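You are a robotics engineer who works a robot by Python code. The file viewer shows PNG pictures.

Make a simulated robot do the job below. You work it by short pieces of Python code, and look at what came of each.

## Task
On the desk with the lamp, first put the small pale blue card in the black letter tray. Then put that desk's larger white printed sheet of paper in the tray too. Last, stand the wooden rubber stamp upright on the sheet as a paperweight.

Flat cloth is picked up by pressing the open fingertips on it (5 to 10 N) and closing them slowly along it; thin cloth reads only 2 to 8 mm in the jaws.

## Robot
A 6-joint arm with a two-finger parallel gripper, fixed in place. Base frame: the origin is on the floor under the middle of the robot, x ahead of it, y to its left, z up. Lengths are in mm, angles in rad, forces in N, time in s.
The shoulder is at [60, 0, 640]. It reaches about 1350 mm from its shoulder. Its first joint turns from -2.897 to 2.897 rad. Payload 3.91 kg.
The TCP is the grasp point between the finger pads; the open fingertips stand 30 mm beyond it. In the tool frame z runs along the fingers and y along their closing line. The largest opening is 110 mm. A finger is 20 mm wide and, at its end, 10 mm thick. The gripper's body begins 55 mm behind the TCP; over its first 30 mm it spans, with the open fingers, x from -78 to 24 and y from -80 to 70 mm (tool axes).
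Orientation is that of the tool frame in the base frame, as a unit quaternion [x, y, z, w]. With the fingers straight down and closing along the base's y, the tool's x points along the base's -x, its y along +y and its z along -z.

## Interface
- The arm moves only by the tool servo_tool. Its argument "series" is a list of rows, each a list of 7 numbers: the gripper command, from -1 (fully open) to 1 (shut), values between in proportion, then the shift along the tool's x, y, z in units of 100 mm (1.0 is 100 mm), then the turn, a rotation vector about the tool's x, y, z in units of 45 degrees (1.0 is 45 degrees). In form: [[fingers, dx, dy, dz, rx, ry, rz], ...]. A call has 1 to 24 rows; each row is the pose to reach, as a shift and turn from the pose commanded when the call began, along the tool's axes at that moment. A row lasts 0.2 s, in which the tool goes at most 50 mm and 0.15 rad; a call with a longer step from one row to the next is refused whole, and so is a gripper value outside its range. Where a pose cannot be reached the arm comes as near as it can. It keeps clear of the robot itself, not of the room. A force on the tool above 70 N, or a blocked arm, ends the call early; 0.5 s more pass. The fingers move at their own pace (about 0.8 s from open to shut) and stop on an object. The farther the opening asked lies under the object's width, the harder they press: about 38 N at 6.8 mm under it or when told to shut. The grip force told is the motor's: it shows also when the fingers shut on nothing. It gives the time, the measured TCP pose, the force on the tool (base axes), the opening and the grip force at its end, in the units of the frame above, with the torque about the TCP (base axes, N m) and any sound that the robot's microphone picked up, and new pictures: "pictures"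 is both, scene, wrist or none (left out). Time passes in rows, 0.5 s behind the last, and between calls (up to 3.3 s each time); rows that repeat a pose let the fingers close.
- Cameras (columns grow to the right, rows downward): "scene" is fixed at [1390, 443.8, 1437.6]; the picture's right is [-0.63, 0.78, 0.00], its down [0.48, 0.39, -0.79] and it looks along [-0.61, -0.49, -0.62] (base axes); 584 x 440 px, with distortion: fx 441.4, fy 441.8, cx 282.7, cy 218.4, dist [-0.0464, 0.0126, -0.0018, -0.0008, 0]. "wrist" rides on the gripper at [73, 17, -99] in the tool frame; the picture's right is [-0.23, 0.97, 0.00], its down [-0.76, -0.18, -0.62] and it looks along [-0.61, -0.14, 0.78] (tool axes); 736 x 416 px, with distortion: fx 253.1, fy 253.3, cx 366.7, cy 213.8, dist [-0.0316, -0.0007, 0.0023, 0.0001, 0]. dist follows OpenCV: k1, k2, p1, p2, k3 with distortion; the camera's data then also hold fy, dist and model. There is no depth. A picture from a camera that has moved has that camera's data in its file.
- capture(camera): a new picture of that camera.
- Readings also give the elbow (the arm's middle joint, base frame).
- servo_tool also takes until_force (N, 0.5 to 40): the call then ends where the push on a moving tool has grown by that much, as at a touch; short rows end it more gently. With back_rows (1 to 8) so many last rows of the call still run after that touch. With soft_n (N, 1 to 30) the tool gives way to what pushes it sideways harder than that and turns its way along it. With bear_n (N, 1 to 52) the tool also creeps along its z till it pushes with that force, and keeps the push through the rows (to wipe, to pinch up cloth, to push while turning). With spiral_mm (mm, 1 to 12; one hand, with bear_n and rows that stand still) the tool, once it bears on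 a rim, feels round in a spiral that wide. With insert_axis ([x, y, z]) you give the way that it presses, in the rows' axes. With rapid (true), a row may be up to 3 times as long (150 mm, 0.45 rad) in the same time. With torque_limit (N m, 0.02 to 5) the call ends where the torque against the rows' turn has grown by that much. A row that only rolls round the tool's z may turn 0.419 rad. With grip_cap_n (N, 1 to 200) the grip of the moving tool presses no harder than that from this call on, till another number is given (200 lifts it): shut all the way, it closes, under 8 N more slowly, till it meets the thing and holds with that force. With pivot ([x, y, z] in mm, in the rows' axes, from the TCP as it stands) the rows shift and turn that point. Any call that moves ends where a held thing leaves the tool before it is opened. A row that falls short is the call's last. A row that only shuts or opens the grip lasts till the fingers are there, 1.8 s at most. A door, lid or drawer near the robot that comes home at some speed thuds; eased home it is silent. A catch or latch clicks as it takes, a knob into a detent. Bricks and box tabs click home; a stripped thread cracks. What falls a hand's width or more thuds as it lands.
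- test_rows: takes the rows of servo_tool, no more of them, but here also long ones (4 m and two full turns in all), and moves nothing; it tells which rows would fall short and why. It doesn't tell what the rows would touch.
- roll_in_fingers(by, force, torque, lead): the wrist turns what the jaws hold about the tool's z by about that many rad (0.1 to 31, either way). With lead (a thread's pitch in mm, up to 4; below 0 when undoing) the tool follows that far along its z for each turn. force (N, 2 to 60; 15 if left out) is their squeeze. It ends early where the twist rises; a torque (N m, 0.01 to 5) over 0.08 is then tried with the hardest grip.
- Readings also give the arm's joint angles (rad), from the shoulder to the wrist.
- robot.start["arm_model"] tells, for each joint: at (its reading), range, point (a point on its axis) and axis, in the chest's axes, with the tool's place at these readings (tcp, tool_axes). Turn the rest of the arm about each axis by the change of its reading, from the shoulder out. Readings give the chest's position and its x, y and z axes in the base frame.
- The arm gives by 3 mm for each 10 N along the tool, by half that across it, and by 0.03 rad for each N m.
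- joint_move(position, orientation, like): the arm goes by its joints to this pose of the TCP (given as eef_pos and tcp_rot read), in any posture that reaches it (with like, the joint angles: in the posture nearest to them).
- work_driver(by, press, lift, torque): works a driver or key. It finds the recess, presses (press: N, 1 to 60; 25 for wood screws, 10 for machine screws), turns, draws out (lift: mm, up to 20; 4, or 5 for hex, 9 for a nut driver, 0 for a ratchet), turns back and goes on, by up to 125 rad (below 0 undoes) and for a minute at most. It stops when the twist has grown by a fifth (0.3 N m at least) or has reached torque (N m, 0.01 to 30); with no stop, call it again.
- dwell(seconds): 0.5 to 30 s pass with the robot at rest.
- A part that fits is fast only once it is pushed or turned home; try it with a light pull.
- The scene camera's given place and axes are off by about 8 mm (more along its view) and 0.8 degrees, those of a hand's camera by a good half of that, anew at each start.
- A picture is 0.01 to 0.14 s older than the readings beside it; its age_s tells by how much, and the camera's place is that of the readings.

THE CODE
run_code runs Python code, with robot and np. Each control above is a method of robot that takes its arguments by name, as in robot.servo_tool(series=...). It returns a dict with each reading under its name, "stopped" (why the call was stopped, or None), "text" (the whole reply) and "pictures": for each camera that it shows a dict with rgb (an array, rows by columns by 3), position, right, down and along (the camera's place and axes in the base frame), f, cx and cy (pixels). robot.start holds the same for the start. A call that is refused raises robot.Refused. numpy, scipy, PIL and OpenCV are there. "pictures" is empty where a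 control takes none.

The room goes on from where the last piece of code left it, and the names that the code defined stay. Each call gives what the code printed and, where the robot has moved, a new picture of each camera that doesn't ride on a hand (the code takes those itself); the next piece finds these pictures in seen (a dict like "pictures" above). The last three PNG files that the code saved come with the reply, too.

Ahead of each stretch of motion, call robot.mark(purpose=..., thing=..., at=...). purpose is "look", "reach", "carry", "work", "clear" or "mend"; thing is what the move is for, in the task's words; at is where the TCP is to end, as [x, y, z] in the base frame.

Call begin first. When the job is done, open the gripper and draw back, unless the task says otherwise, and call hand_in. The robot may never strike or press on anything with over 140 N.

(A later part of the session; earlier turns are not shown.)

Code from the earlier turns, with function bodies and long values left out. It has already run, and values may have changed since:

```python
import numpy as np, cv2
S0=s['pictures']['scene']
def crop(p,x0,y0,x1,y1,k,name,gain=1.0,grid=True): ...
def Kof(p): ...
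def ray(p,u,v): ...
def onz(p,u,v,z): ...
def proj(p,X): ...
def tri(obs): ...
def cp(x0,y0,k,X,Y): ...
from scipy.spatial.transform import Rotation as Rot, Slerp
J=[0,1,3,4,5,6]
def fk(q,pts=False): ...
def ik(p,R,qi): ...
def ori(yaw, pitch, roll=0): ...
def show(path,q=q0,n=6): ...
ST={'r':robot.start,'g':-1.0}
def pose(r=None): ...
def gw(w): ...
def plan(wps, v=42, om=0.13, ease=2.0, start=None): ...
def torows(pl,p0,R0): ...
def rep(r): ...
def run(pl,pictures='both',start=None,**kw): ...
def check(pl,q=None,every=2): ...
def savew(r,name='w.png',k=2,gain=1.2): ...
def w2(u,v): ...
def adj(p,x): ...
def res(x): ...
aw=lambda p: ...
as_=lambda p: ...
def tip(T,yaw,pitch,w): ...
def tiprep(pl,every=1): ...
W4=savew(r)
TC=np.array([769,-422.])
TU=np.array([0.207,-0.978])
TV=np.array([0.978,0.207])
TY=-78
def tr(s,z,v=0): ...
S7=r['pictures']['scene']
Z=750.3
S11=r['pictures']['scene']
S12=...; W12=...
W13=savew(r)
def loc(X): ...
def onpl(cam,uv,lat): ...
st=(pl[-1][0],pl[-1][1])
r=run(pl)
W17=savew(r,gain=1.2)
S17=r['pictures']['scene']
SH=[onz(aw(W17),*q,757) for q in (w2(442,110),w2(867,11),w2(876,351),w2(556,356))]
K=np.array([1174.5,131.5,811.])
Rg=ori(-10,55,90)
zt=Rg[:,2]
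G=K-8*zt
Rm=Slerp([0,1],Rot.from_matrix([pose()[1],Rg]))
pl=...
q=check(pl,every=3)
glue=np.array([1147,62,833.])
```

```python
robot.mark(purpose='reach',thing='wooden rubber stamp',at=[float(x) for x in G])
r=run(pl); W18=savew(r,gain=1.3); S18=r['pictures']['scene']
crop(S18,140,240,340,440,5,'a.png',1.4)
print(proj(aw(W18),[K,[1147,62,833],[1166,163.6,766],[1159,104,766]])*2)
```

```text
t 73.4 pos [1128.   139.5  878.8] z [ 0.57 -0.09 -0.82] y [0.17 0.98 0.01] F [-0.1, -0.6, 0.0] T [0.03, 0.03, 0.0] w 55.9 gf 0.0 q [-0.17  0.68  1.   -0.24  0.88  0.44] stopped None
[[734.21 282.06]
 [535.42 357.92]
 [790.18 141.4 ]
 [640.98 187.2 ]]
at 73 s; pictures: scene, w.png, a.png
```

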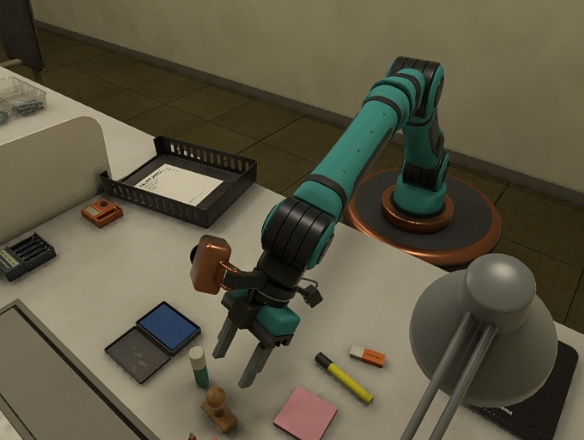

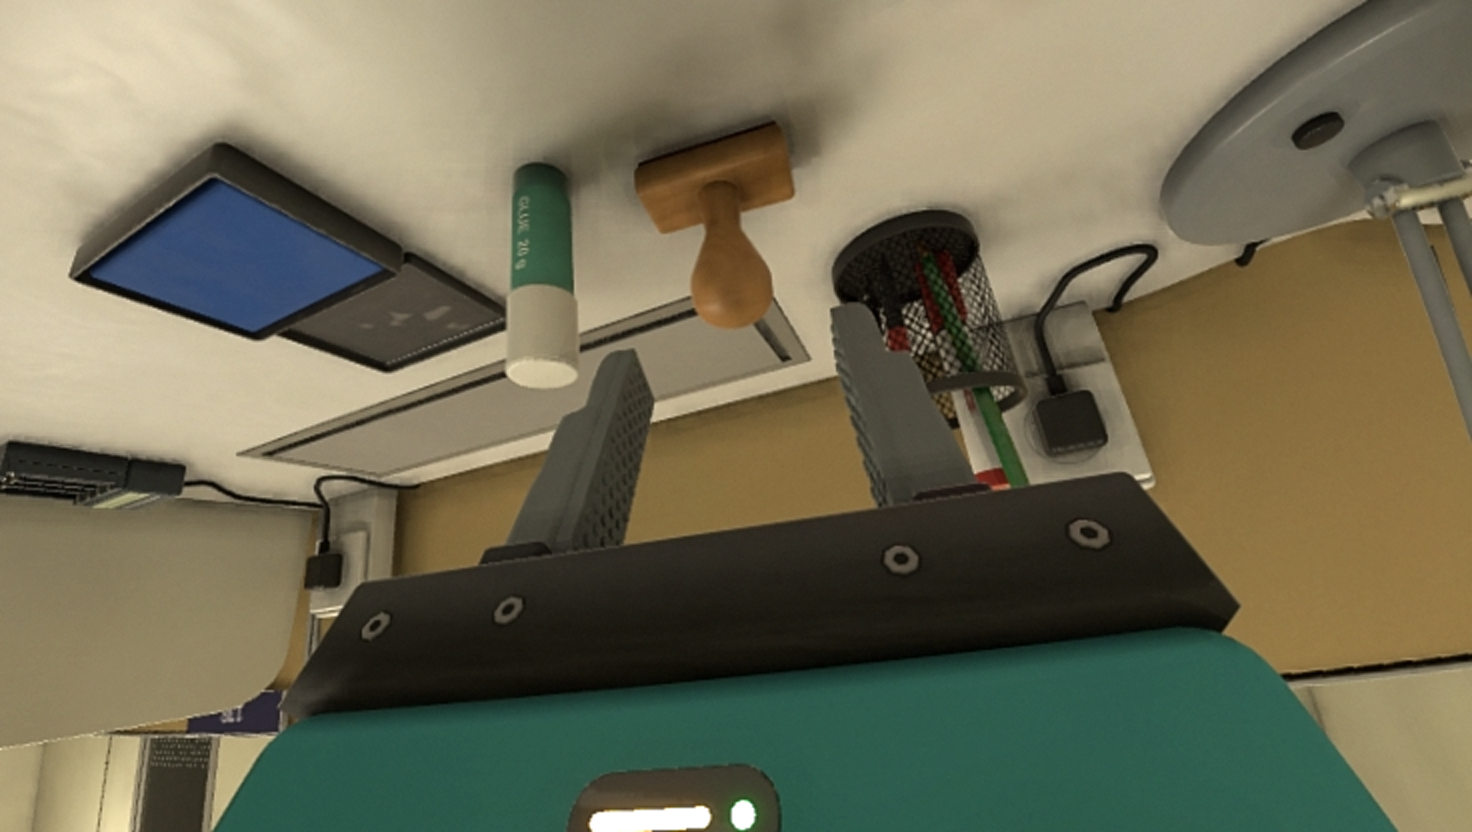

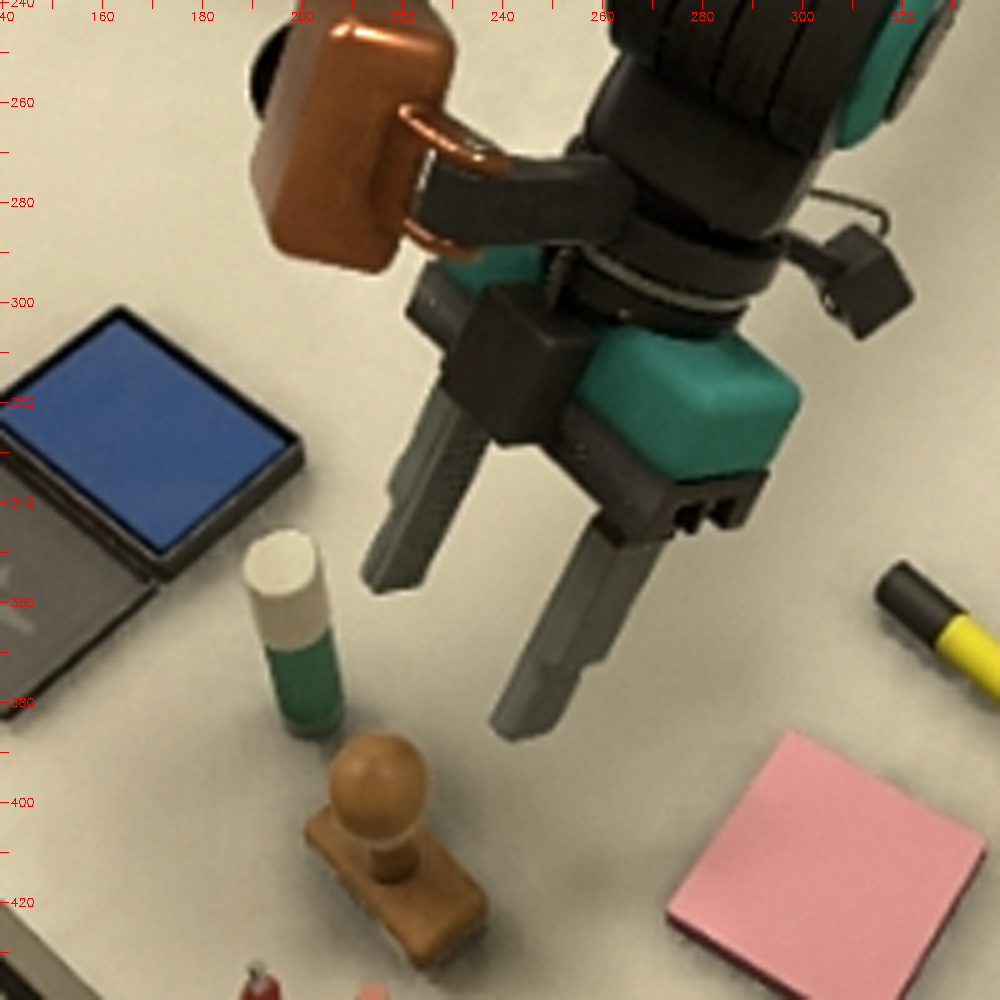

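```python
K2,e=tri([(as_(S0),*cp(170,330,10,458,665)),(aw(W18),*w2(732,288))]); print(K2,e)
gl,e=tri([(as_(S0),*cp(170,330,10,263,226)),(aw(W18),*w2(541,372))]); print(gl,e)
G=K2-8*zt
print('glue top in tool frame at grasp',Rg.T@(gl-G))
print('red',Rg.T@(np.array([1256,181,893])-G),'green',Rg.T@(np.array([1251,221,921])-G))
p,R=pose(); print('knob in tool now',R.T@(K2-p), Rot.from_matrix(R.T@Rg).as_rotvec(), pl[-1][0]-p)
```

```text
[1174.61  130.72  812.51] [0.7, 0.7]
[1148.64   63.82  837.52] [1.1, 1.1]
glue top in tool frame at grasp [ -2.91 -70.39 -20.5 ]
red [-104.67   63.65  -16.97] green [-111.01  102.18  -46.71]
knob in tool now [-0.81 -1.01 81.5 ] [ 0.01  0.   -0.  ] [ 3.57 -0.43 -5.54]
at 73 s; pictures: none, as the robot has not moved
```

```python
pl=plan([(G,Rg,gw(52))],v=16,ease=2)
pl+=[(G,Rg,g) for g in (gw(52),gw(40),gw(28),1,1)]
r=run(pl,grip_cap_n=20); W19=savew(r,gain=1.3); S19=r['pictures']['scene']
crop(S19,140,240,340,440,5,'a.png',1.4); print(r['text'])
```

```text
t 76.8 pos [1172.1  131.6  818.3] z [ 0.56 -0.1  -0.82] y [ 0.17  0.99 -0.  ] F [-0.2, 1.0, 2.0] T [0.04, -0.02, -0.02] w 29.8 gf 17.3 q [-0.15  0.79  0.92 -0.25  0.86  0.43] stopped None
time: 76.8
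eef_pos: [1172.1, 131.6, 818.3]
tcp_rot: [0.082, 0.95, -0.027, 0.299]
force: [-0.2, 1.0, 2.0]
mean force: [0.01, 0.05, 0.51]
torque: [0.04, -0.02, -0.02]
width: 29.8
gripper_force: 17.3
joint angles: [-0.152, 0.791, 0.0, 0.918, -0.248, 0.857, 0.431]
elbow: [508.9, 70.9, 1023.7]
joints allow a turn about the tool's z of: [2.443, -3.316]
chest position: [64.9, 0.6, 638.9]
chest axes: [[1.0, 0.0001, -0.0062], [-0.0001, 1.0, -0.0008], [0.0062, 0.0008, 1.0]]
at 77 s; pictures: scene, w.png, a.png
```

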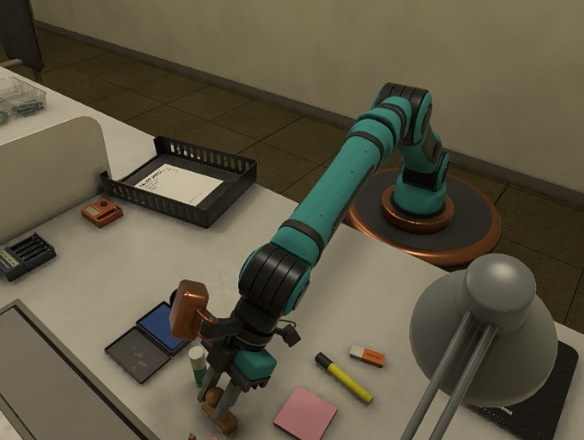

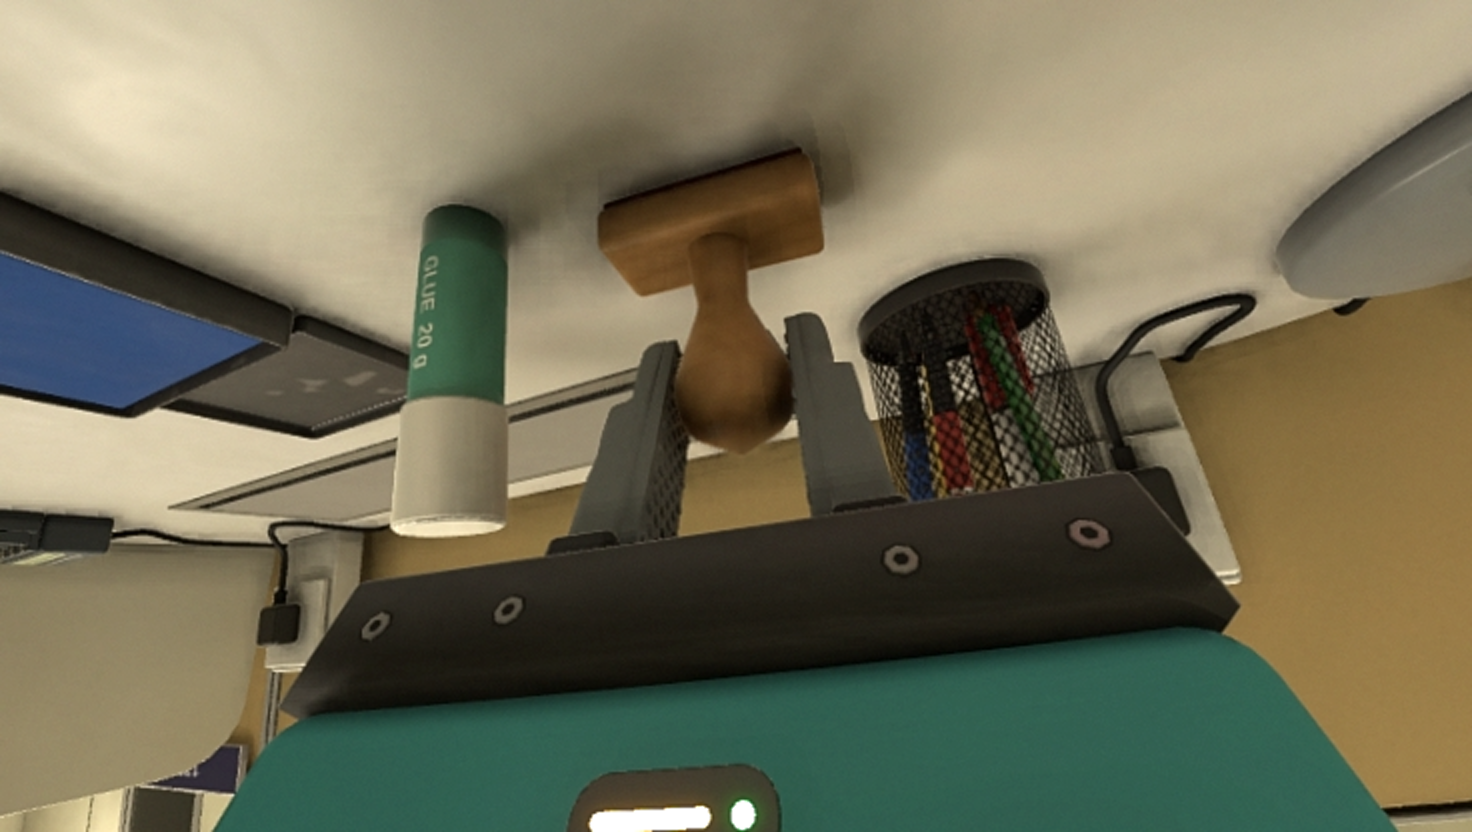

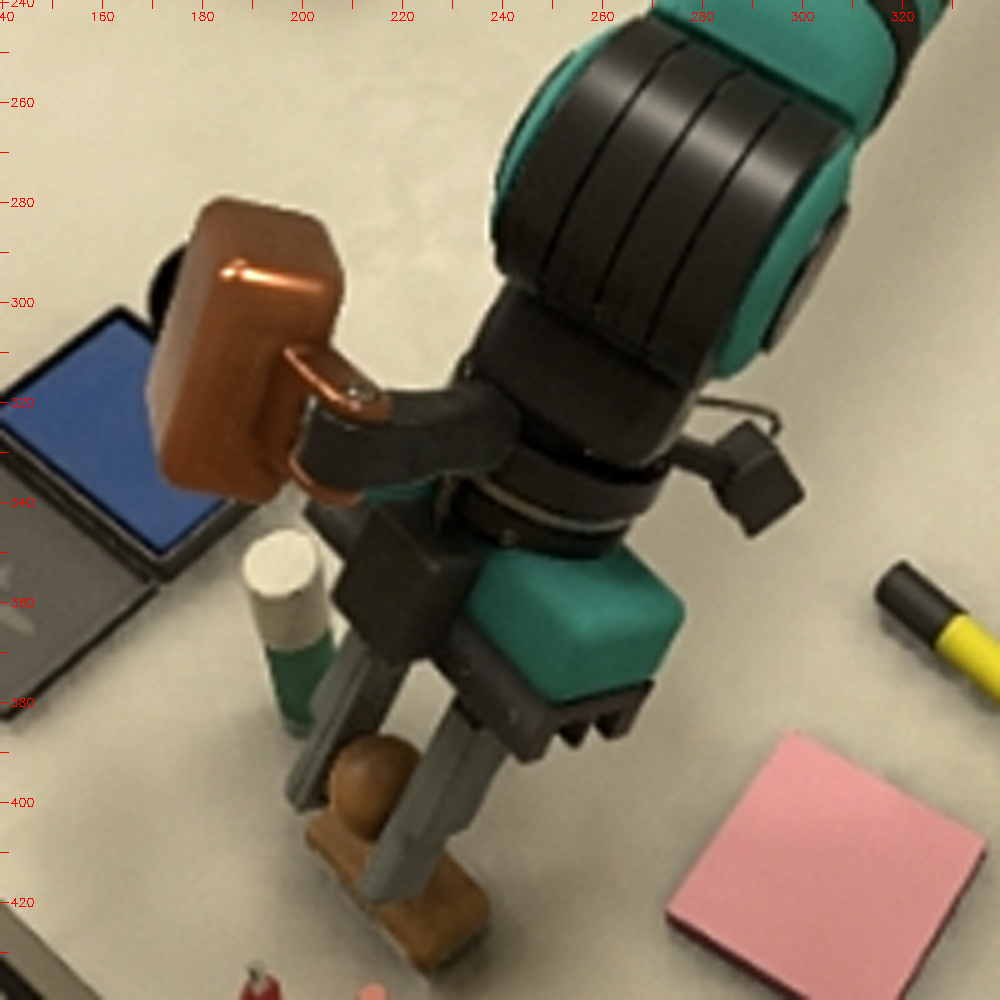

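```python
p,R=pose(); Rz=lambda a:Rot.from_euler('z',a,degrees=True).as_matrix()
Rp=Rz(-32)@R; off=Rz(-32)@(p-K2); off[2]=0
PL=np.array(tr(10,825))+off
pl=plan([((1150,136,872),R,1),((1075,100,925),Rz(-3)@R,1),((900,-190,935),Rz(-20)@R,1),((790,-395,905),Rz(-30)@R,1),((PL[0],PL[1],838),Rp,1)],v=42,om=0.1,ease=3)
check(pl,every=3)
for q_,R_,g in pl[-9:]: print(np.round([(q_[:2]-TC)@TU,(q_[:2]-TC)@TV,q_[2]-68]),'cam',np.round([((q_+R_@[73,17,-99])[:2]-TC)@TU,((q_+R_@[73,17,-99])[:2]-TC)@TV,(q_+R_@[73,17,-99])[2]]))
robot.mark(purpose='carry',thing='wooden rubber stamp',at=[float(x) for x in PL])
r=run(pl); W20=savew(r,gain=1.2); S20=r['pictures']['scene']
crop(S20,85,70,285,240,6,'a.png',1.5)
```

```text
23 rows
0 [1171.  133.  825.] 1.0 [-0.15  0.8   0.9  -0.24  0.87  0.43] 
3 [1120.  127.  902.] 1.0 [-0.16  0.68  0.98 -0.25  0.91  0.44] 
6 [1031.   54.  929.] 1.0 [-0.1   0.48  1.26 -0.29  0.85  0.51] 
9 [969. -52. 933.] 1.0 [ 0.01  0.37  1.42 -0.3   0.8   0.53] 
12 [ 915. -162.  935.] 1.0 [ 0.14  0.3   1.52 -0.29  0.76  0.51] 
15 [ 857. -270.  931.] 1.0 [ 0.28  0.25  1.6  -0.27  0.73  0.45] 
18 [ 800. -377.  912.] 1.0 [ 0.44  0.23  1.65 -0.23  0.67  0.38] 
21 [ 771. -428.  844.] 1.0 [ 0.51  0.26  1.74 -0.24  0.55  0.39] 
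22 [ 769. -430.  838.] 1.0 [ 0.51  0.27  1.75 -0.25  0.54  0.39] 
max joint step 0.10314029399915392
[-162.  144.  866.] cam [-255.   72.  973.]
[-131.  117.  863.] cam [-226.   48.  970.]
[-100.   91.  859.] cam [-197.   25.  966.]
[-68.  66. 853.] cam [-168.    3.  960.]
[-38.  40. 844.] cam [-139.  -20.  951.]
[-12.  17. 825.] cam [-115.  -41.  932.]
[  0.   6. 795.] cam [-103.  -50.  903.]
[  6.   1. 776.] cam [-98. -55. 884.]
[  8.  -1. 770.] cam [-97. -56. 877.]
t 78.7 pos [1072.4   93.5  923.9] z [ 0.56 -0.13 -0.82] y [0.23 0.97 0.  ] F [0.4, -0.4, 0.2] T [0.02, 0.01, 0.04] w 11.0 gf 0.0 q [-0.13  0.55  1.14 -0.27  0.88  0.48] stopped stopped in row 8: the held thing left the tool; the commanded pose is now the measured one
time: 78.7
eef_pos: [1072.4, 93.5, 923.9]
tcp_rot: [0.111, 0.948, -0.033, 0.297]
force: [0.4, -0.4, 0.2]
torque: [0.02, 0.01, 0.04]
width: 11.0
gripper_force: 0.0
joint angles: [-0.133, 0.552, 0.0, 1.143, -0.265, 0.881, 0.478]
elbow: [402.7, 43.7, 1121.8]
joints allow a turn about the tool's z of: [2.443, -3.491]
chest position: [65.2, 0.7, 638.9]
chest axes: [[1.0, -0.0002, -0.0064], [0.0002, 1.0, -0.0008], [0.0064, 0.0008, 1.0]]
stopped in row 8: the held thing left the tool; the commanded pose is now the measured one
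at 79 s; pictures: scene, w.png, a.png
```

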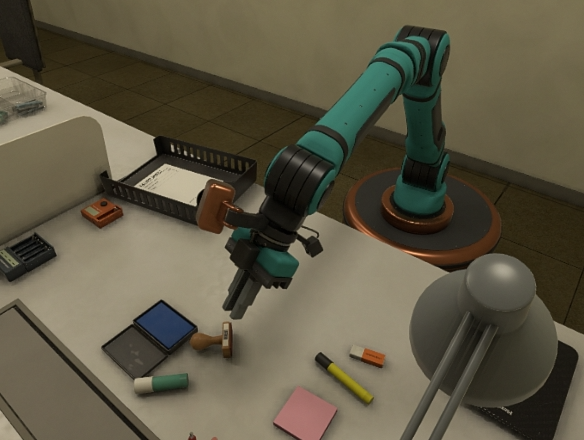

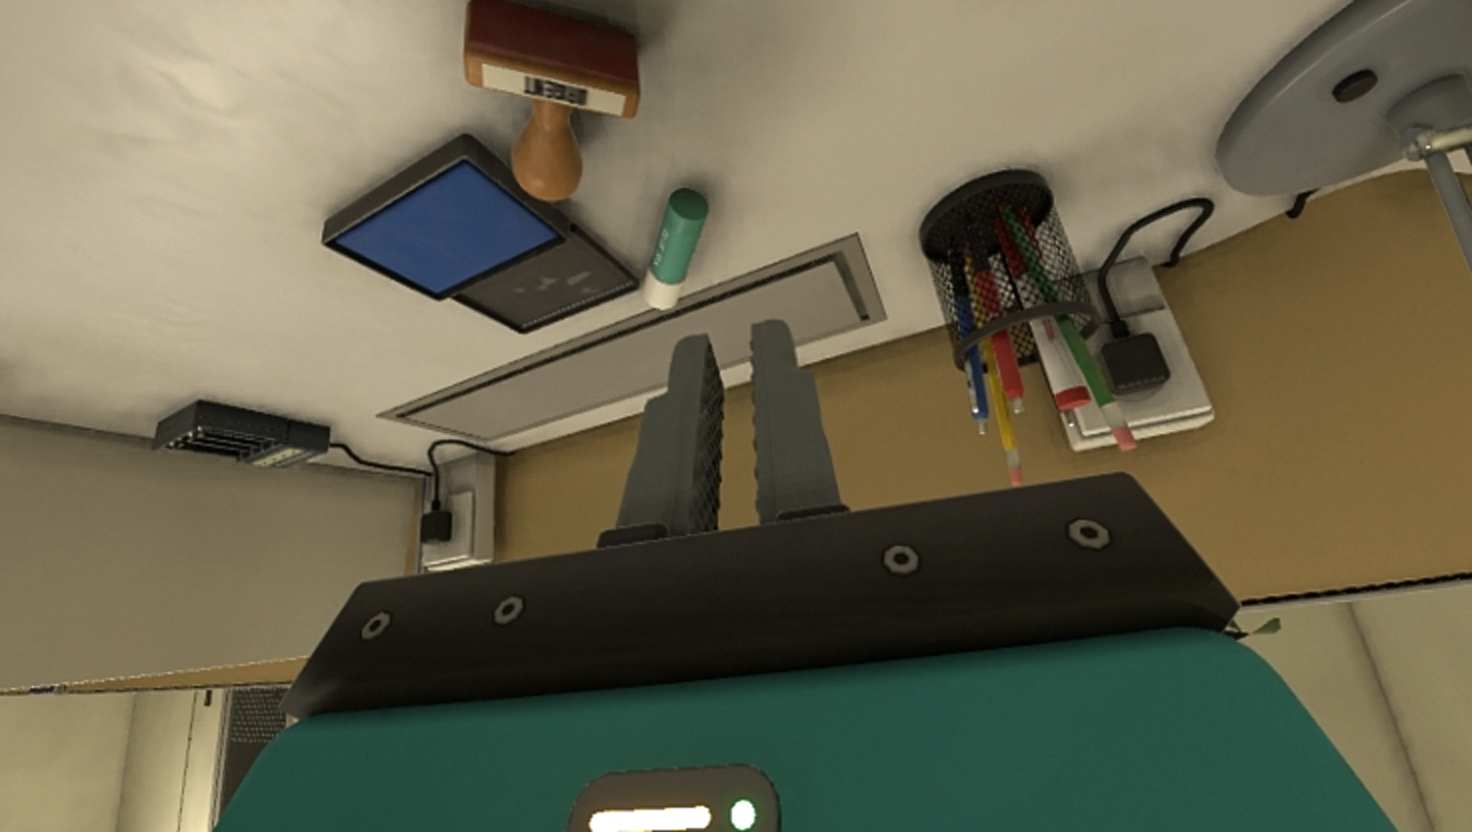

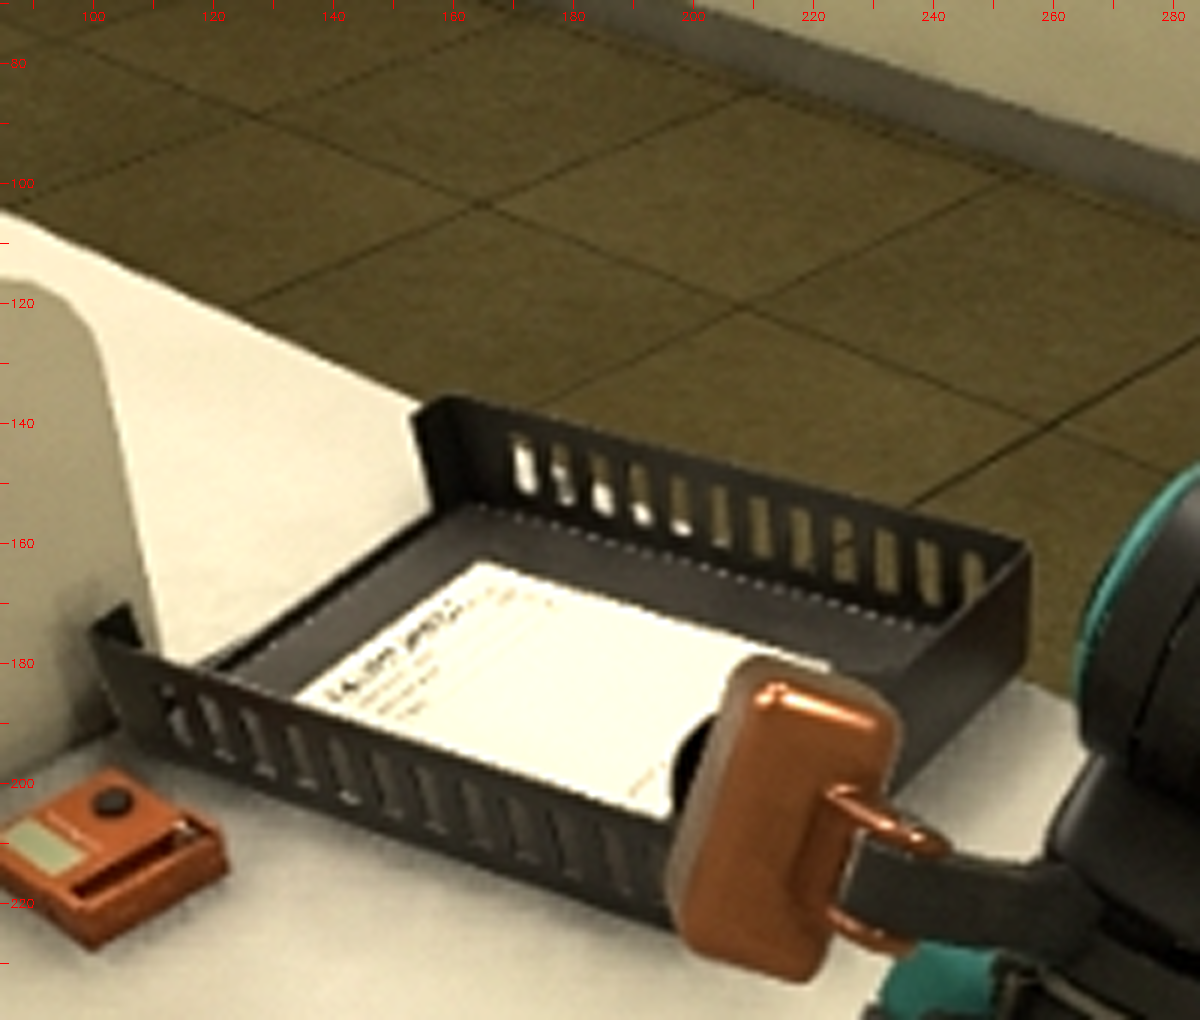

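```python
S21=robot.capture(camera='scene')['pictures']['scene']; W21=robot.capture(camera='wrist')['pictures']['wrist']
crop(S21,90,285,260,415,8,'a.png',1.4)
crop(W21,150,0,380,180,6,'b.png',1.6)
crop(W19,280,60,440,260,6,'c.png',1.6)
print(W21['position'],W20['position'])
```

```text
[962.1 137.1 963.4] [963.2 138.1 962.8]
at 79 s; pictures: a.png, b.png, c.png
```

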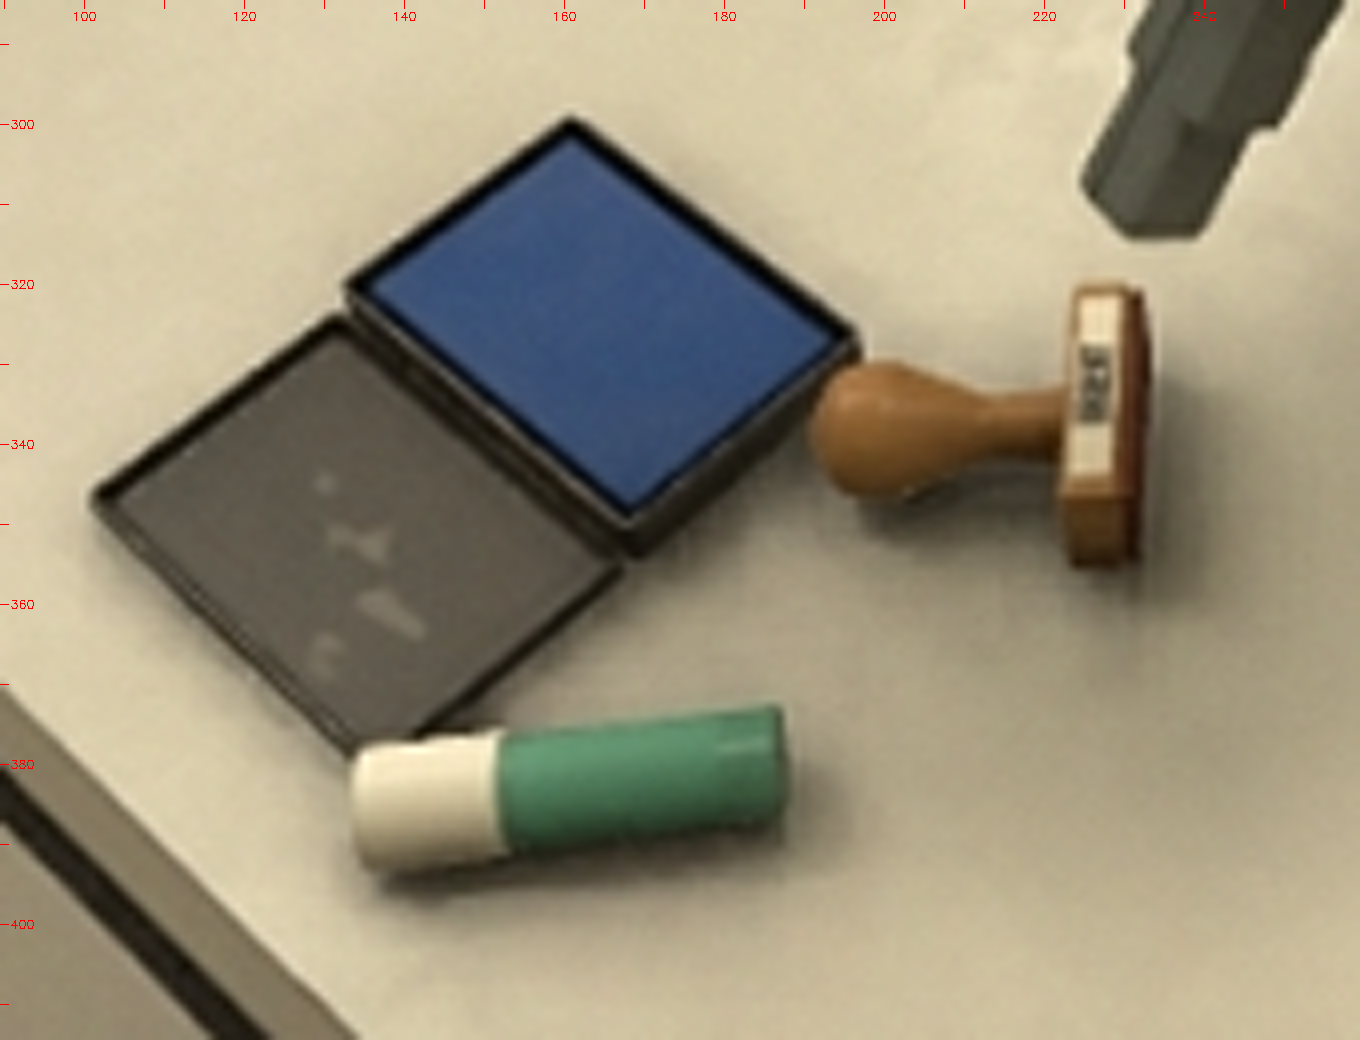

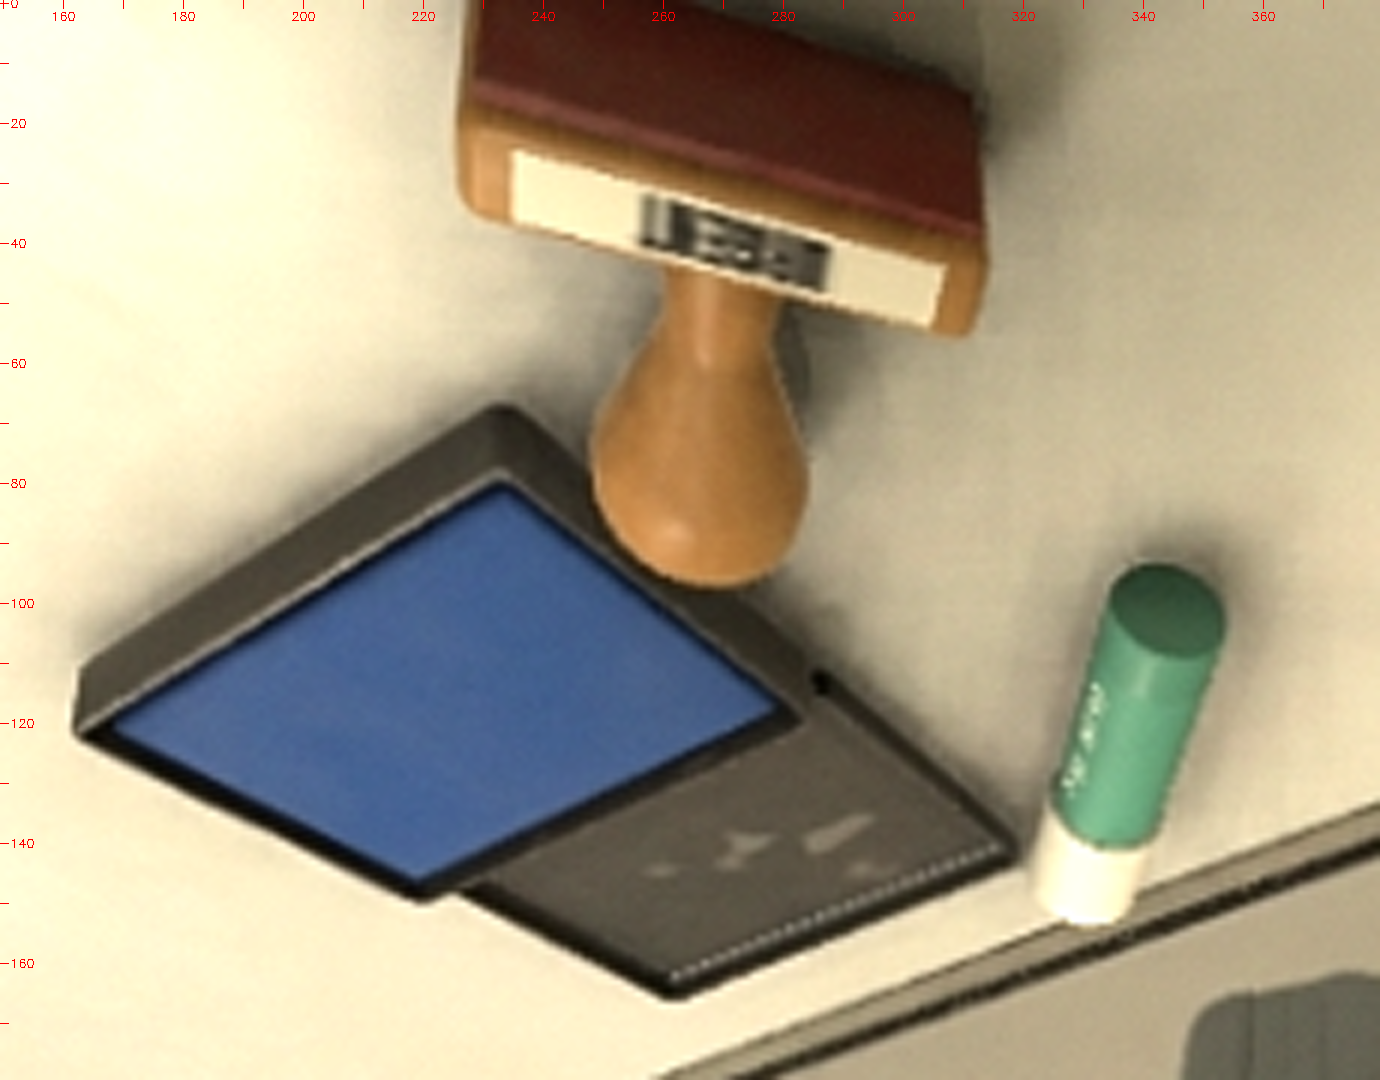

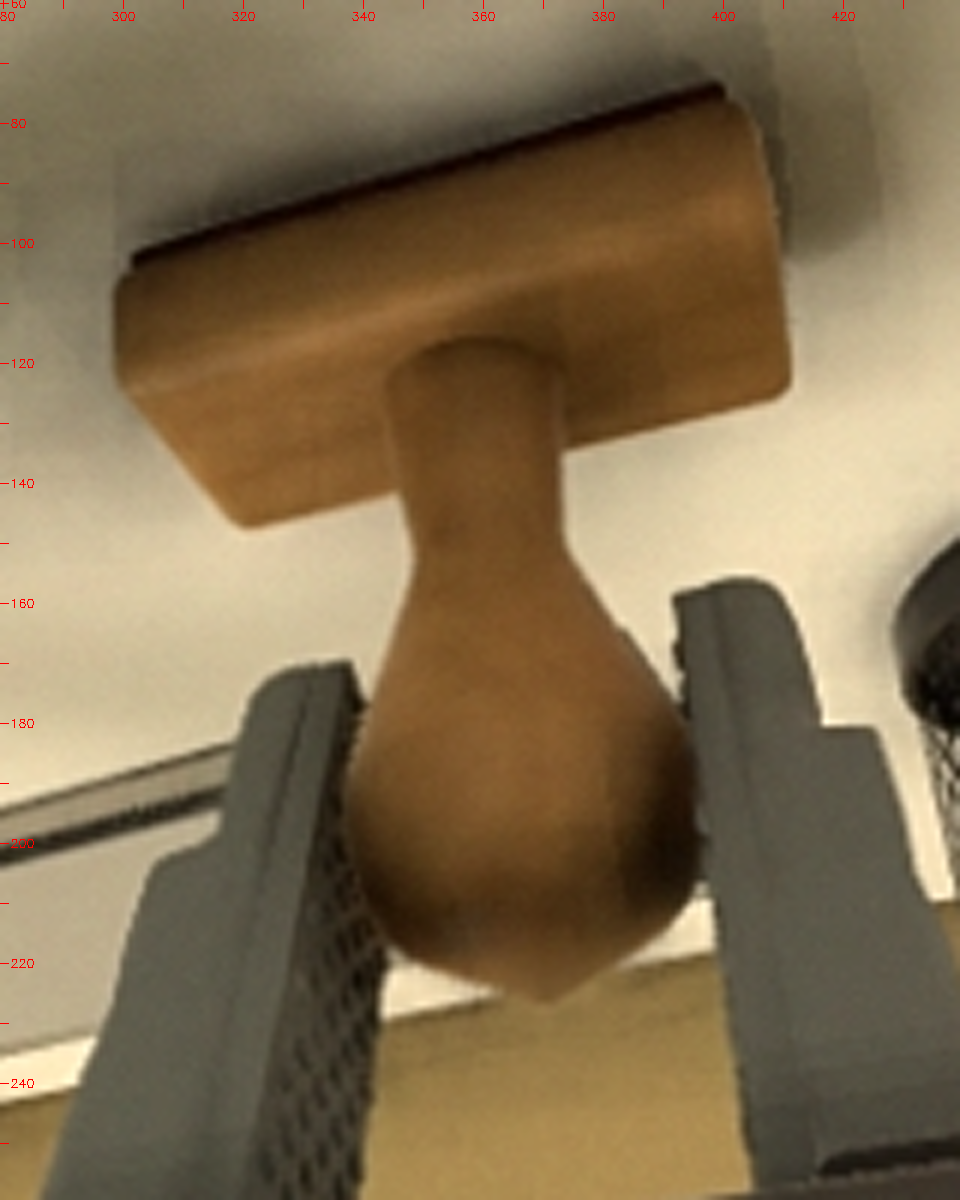

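```python
A=as_(S21);B=aw(W21)
sa=lambda x,y:(A,*cp(90,285,8,x,y)); wb=lambda x,y:(B,*cp(150,0,6,x,y))
F={}
for n,a,b in [('Lr',(1120,293),(512,149)),('Lk',(1081,293),(511,220)),('Rr',(1113,477),(945,267)),('Rk',(1068,476),(931,326)),('knob',(877,428),(701,480)),('gbase',(785,762),(1166,611)),('gcap',(357,808),(1085,890)),('ink1',(570,133),(112,723)),('ink2',(840,341),(502,484)),('ink3',(628,514),(781,706)),('inklid',(370,775),(1020,857))]:
    F[n],e=tri([sa(*a),wb(*b)]); print(n,F[n],e)
print('ink before',[onz(as_(S0),u/3-.33,v/3-.33,762) for u,v in ((490,911),(596,989),(517,1051))])
lab=np.mean([F[k] for k in ('Lr','Lk','Rr','Rk')],0); d=(F['Rr']+F['Rk']-F['Lr']-F['Lk'])/2
print('label centre',lab,'long',d,np.degrees(np.arctan2(d[1],d[0])),'to knob',F['knob']-lab,np.degrees(np.arctan2(*(F['knob']-lab)[1::-1])))
g=F['gcap']-F['gbase']; print('glue',g,np.linalg.norm(g),np.degrees(np.arctan2(g[1],g[0])))
# block ends
for q in [(1075,285),(1127,285),(1060,492),(1122,492)]: print('top face',onz(*sa(*q),lab[2]))
for q in [(462,120),(468,212),(988,262),(970,335)]: print('top face w',onz(*wb(*q),lab[2]))
print('rubber',[onz(*wb(*q),lab[2]-2) for q in ((473,85),(980,225))])
# copper box in the tool frame
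def intool(cam,p,quat):
    R=quat if np.shape(quat)==(3,3) else Rot.from_quat(quat).as_matrix(); c=dict(as_(cam))
    c['position']=R.T@(c['position']-p)
    for k in ('right','down','along'): c[k]=R.T@c[k]
    return c
V0=intool(S0,np.array([543.2,-75.6,1028.6]),[-0.001,1,0,0]); V19=intool(S19,np.array([1172.1,131.6,818.3]),[0.082,0.95,-0.027,0.299])
V7=intool(S7,np.array([763.4,-386.9,838.5]),ori(TY,35)); V11=intool(S11,np.array([679,242.8,780.1]),ori(0,90)); V12=intool(S12,np.array([555.9,245.2,771.6]),ori(0,16))
print('box',tri([(V0,*cp(270,0,9,280,435)),(V19,*cp(140,240,5,245,350)),(V7,*cp(85,70,6,605,432)),(V11,*cp(320,180,6,850,440))]))
print('ext',tri([(V0,*cp(270,0,9,570,625)),(V19,*cp(140,240,5,405,580)),(V12,*cp(320,180,6,915,250))]))
print('cam',tri([(V0,*cp(270,0,9,905,367)),(V19,*cp(140,240,5,757,478)),(V12,*cp(320,180,6,680,118)),(V11,*cp(320,180,6,478,155))]))
crop(S11,410,200,500,290,10,'a.png',1.5); crop(S12,415,160,525,260,10,'b.png',1.5)
```

```text
Lr [1040.76   28.11  782.28] [0.4, 0.4]
Lk [1046.45   21.1   782.28] [0.3, 0.3]
Rr [1078.08   60.72  780.83] [1.5, 1.5]
Rk [1084.17   53.43  780.78] [0.9, 0.9]
knob [1096.02    2.05  767.74] [1.0, 1.0]
gbase [1165.44   45.9   761.73] [1.9, 1.9]
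gcap [1230.69  -13.53  764.86] [1.4, 1.4]
ink1 [1081.91 -124.91  764.35] [0.6, 0.6]
ink2 [1082.85  -25.27  764.51] [0.9, 0.9]
ink3 [1145.77  -27.48  763.1 ] [1.0, 1.0]
inklid [1221.83  -24.47  755.9 ] [1.9, 1.9]
ink before [array([1081.37, -119.49,  762.  ]), array([1081.02,  -16.42,  762.  ]), array([1142.86,  -19.24,  762.  ])]
label centre [1062.37   40.84  781.54] long [37.52 32.47 -1.47] 40.870485769491246 to knob [ 33.65 -38.79 -13.81] -49.06122922077209
glue [ 65.25 -59.43   3.13] 88.31023715840816 -42.328501042135166
top face [1045.35   18.27  781.54]
top face [1037.75   27.76  781.54]
top face [1088.78   56.54  781.54]
top face [1080.19   67.22  781.54]
top face w [1036.18   25.34  781.54]
top face w [1043.68   16.97  781.54]
top face w [1080.46   64.33  781.54]
top face w [1087.74   56.27  781.54]
rubber [array([1035.06,   28.29,  779.54]), array([1077.21,   65.59,  779.54])]
box (array([ -77.03,  -54.57, -120.34]), [0.8, 2.8, 2.6, 2.5])
ext (array([-32.79,  -0.46, -76.42]), [1.6, 1.3, 2.8])
cam (array([  81.82,   20.31, -113.91]), [2.0, 1.3, 2.3, 3.2])
at 79 s; pictures: a.png, b.png
```

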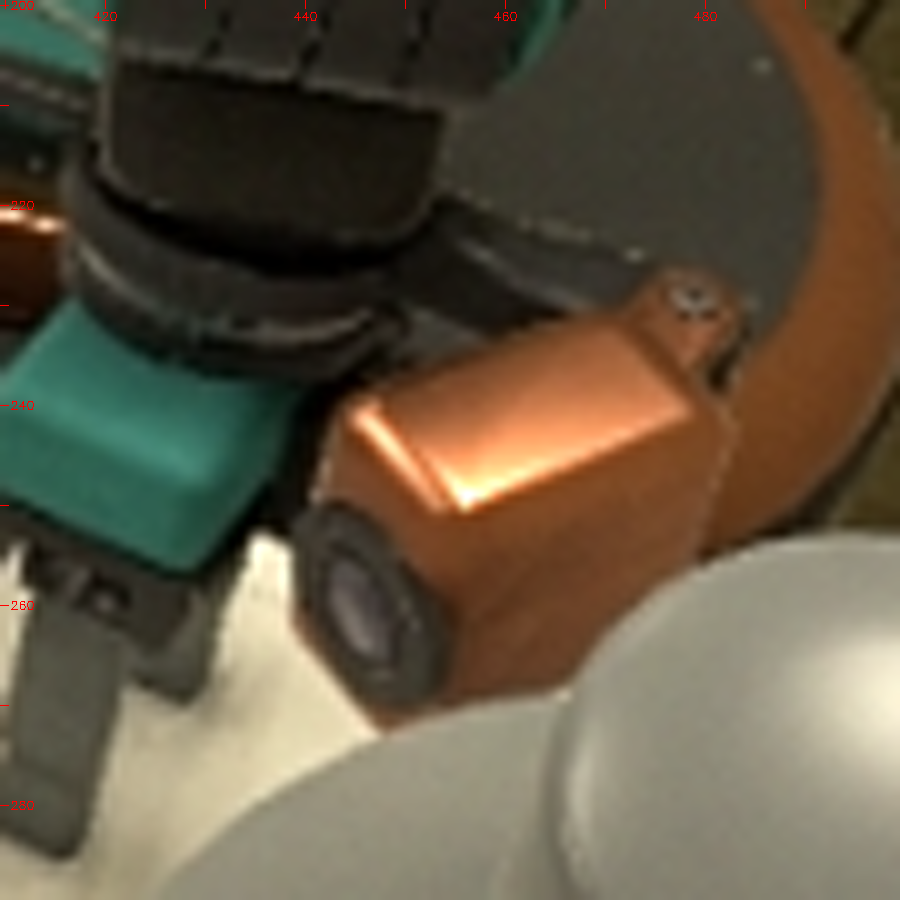

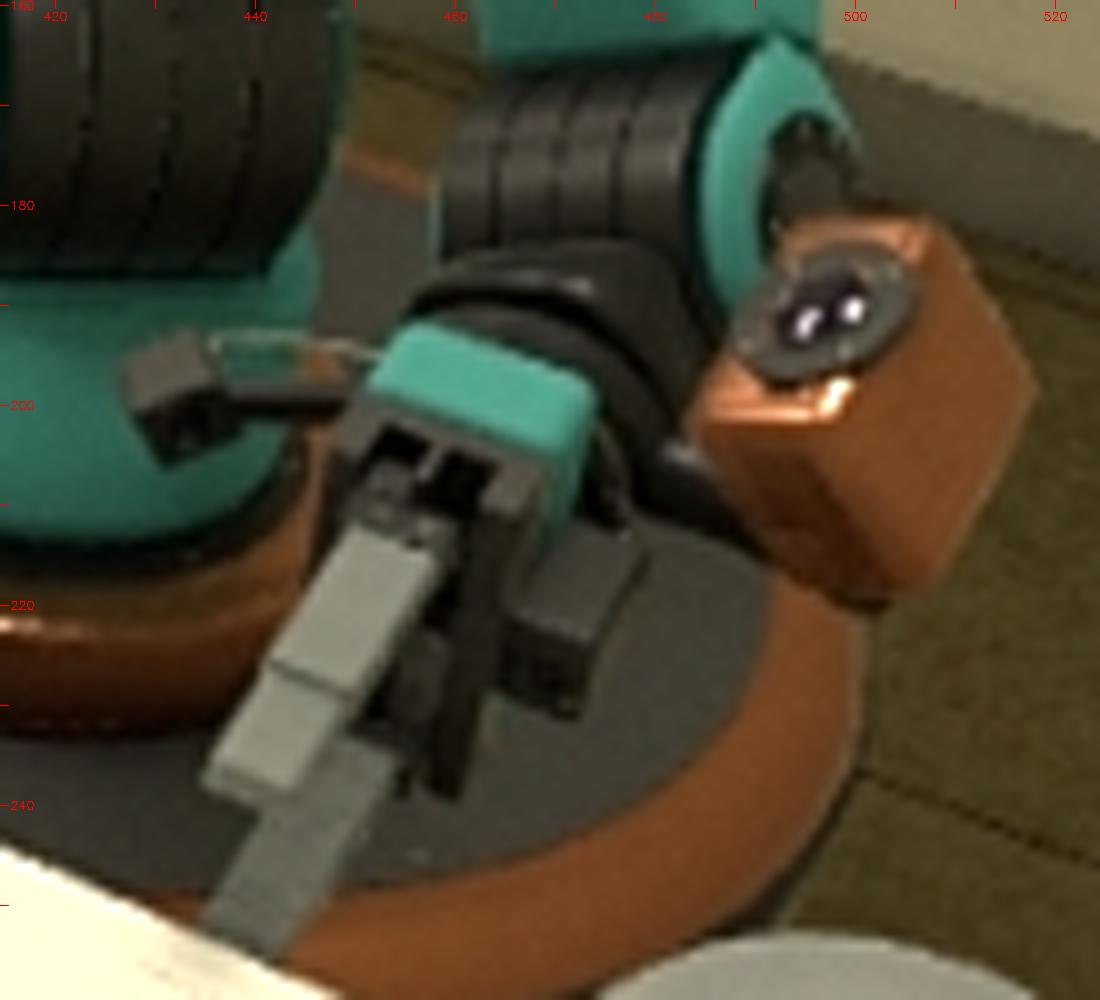

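```python
def tipR(T,yaw,pitch,w):
    R=ori(yaw,pitch,90); return (np.array(T,float)-30*R[:,2],R,gw(w) if w>0 else 1.0)
BODY={'cam':([82,20,-114],18),'box1':([-102,-30,-84],0),'box2':([-100,-85,-84],0),'ext':([-47,0,-55],0),'rail+':([24,0,-55],0),'tip+':([10,0,30],0),'tip-':([-10,0,30],0),'wrist':([0,0,-205],65)}
def lows(p,R): return {k:int(round((p+R@o)[2]-rr)) for k,(o,rr) in BODY.items()}
q=np.array(ST['r']['joint angles'])
for nm,wp in [('pick',tipR((1062.3,41,761),-49,92,80)),('down',tipR((930,-20,761),-65,92,80)),('regrip',tipR((930,-20,760.5),-65,133,80)),('mid',tipR((880,-170,900),-72,90,0)),('over',tipR(tr(20,880),TY,43,0)),('place',tipR(tr(32,767),TY,43,0))]:
    q,c=ik(wp[0],wp[1],q); print(nm,q[J],c<1e-8,lows(*wp[:2]))
p,R,_=wp; c=p+R@[82,20,-114]; print('cam s,v',(c[:2]-TC)@TU,(c[:2]-TC)@TV,c[2])
pl=plan([tipR((1064,50,850),-44,86,76),tipR((1062.3,41,803),-49,92,82)],v=30,om=0.11,ease=2)
check(pl,every=3)
robot.mark(purpose='mend',thing='wooden rubber stamp',at=[1062,41,791])
r=run(pl); W22=savew(r,gain=1.3); S22=r['pictures']['scene']
crop(S22,140,240,340,440,5,'a.png',1.4)
```

```text
pick [-0.03  0.81  0.89  0.03  1.47  0.89] True {'cam': 890, 'box1': 871, 'box2': 871, 'ext': 844, 'rail+': 847, 'tip+': 761, 'tip-': 761, 'wrist': 931}
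down [0.03 0.53 1.36 0.03 1.26 1.09] True {'cam': 890, 'box1': 871, 'box2': 871, 'ext': 844, 'rail+': 847, 'tip+': 761, 'tip-': 761, 'wrist': 931}
regrip [0.18 0.7  1.19 0.6  1.71 0.9 ] True {'cam': 904, 'box1': 774, 'box2': 776, 'ext': 791, 'rail+': 839, 'tip+': 767, 'tip-': 754, 'wrist': 867}
mid [ 0.21  0.43  1.27 -0.    1.44  1.05] True {'cam': 1026, 'box1': 1014, 'box2': 1014, 'ext': 985, 'rail+': 985, 'tip+': 900, 'tip-': 900, 'wrist': 1070}
over [ 0.38  0.27  1.67 -0.9   0.89  1.46] True {'cam': 900, 'box1': 1032, 'box2': 1031, 'ext': 972, 'rail+': 920, 'tip+': 873, 'tip-': 887, 'wrist': 975}
place [ 0.4   0.36  1.78 -1.04  0.77  1.66] True {'cam': 787, 'box1': 919, 'box2': 918, 'ext': 859, 'rail+': 807, 'tip+': 760, 'tip-': 774, 'wrist': 862}
cam s,v -129.22352225870713 19.85448192248497 805.2367603162278
11 rows
0 [1072.   92.  924.] 0.94 [-0.13  0.57  1.11 -0.26  0.91  0.49] 
3 [1066.   79.  918.] 0.32 [-0.12  0.65  0.97 -0.22  1.2   0.63] 
6 [1063.   60.  895.] -0.23 [-0.08  0.74  0.83 -0.12  1.46  0.77] 
9 [1063.   42.  840.] -0.48 [-0.04  0.8   0.8   0.02  1.55  0.88] 
10 [1063.   40.  833.] -0.49 [-0.03  0.81  0.81  0.03  1.55  0.89] 
max joint step 0.10393739172879413
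t 82.3 pos [1062.2   39.4  834.6] z [-0.02  0.02 -1.  ] y [0.76 0.66 0.  ] F [0.3, -0.6, -1.0] T [0.0, 0.0, -0.02] w 81.7 gf 0.0 q [-0.03  0.78  0.84  0.03  1.53  0.89] stopped None
at 82 s; pictures: scene, w.png, a.png
```

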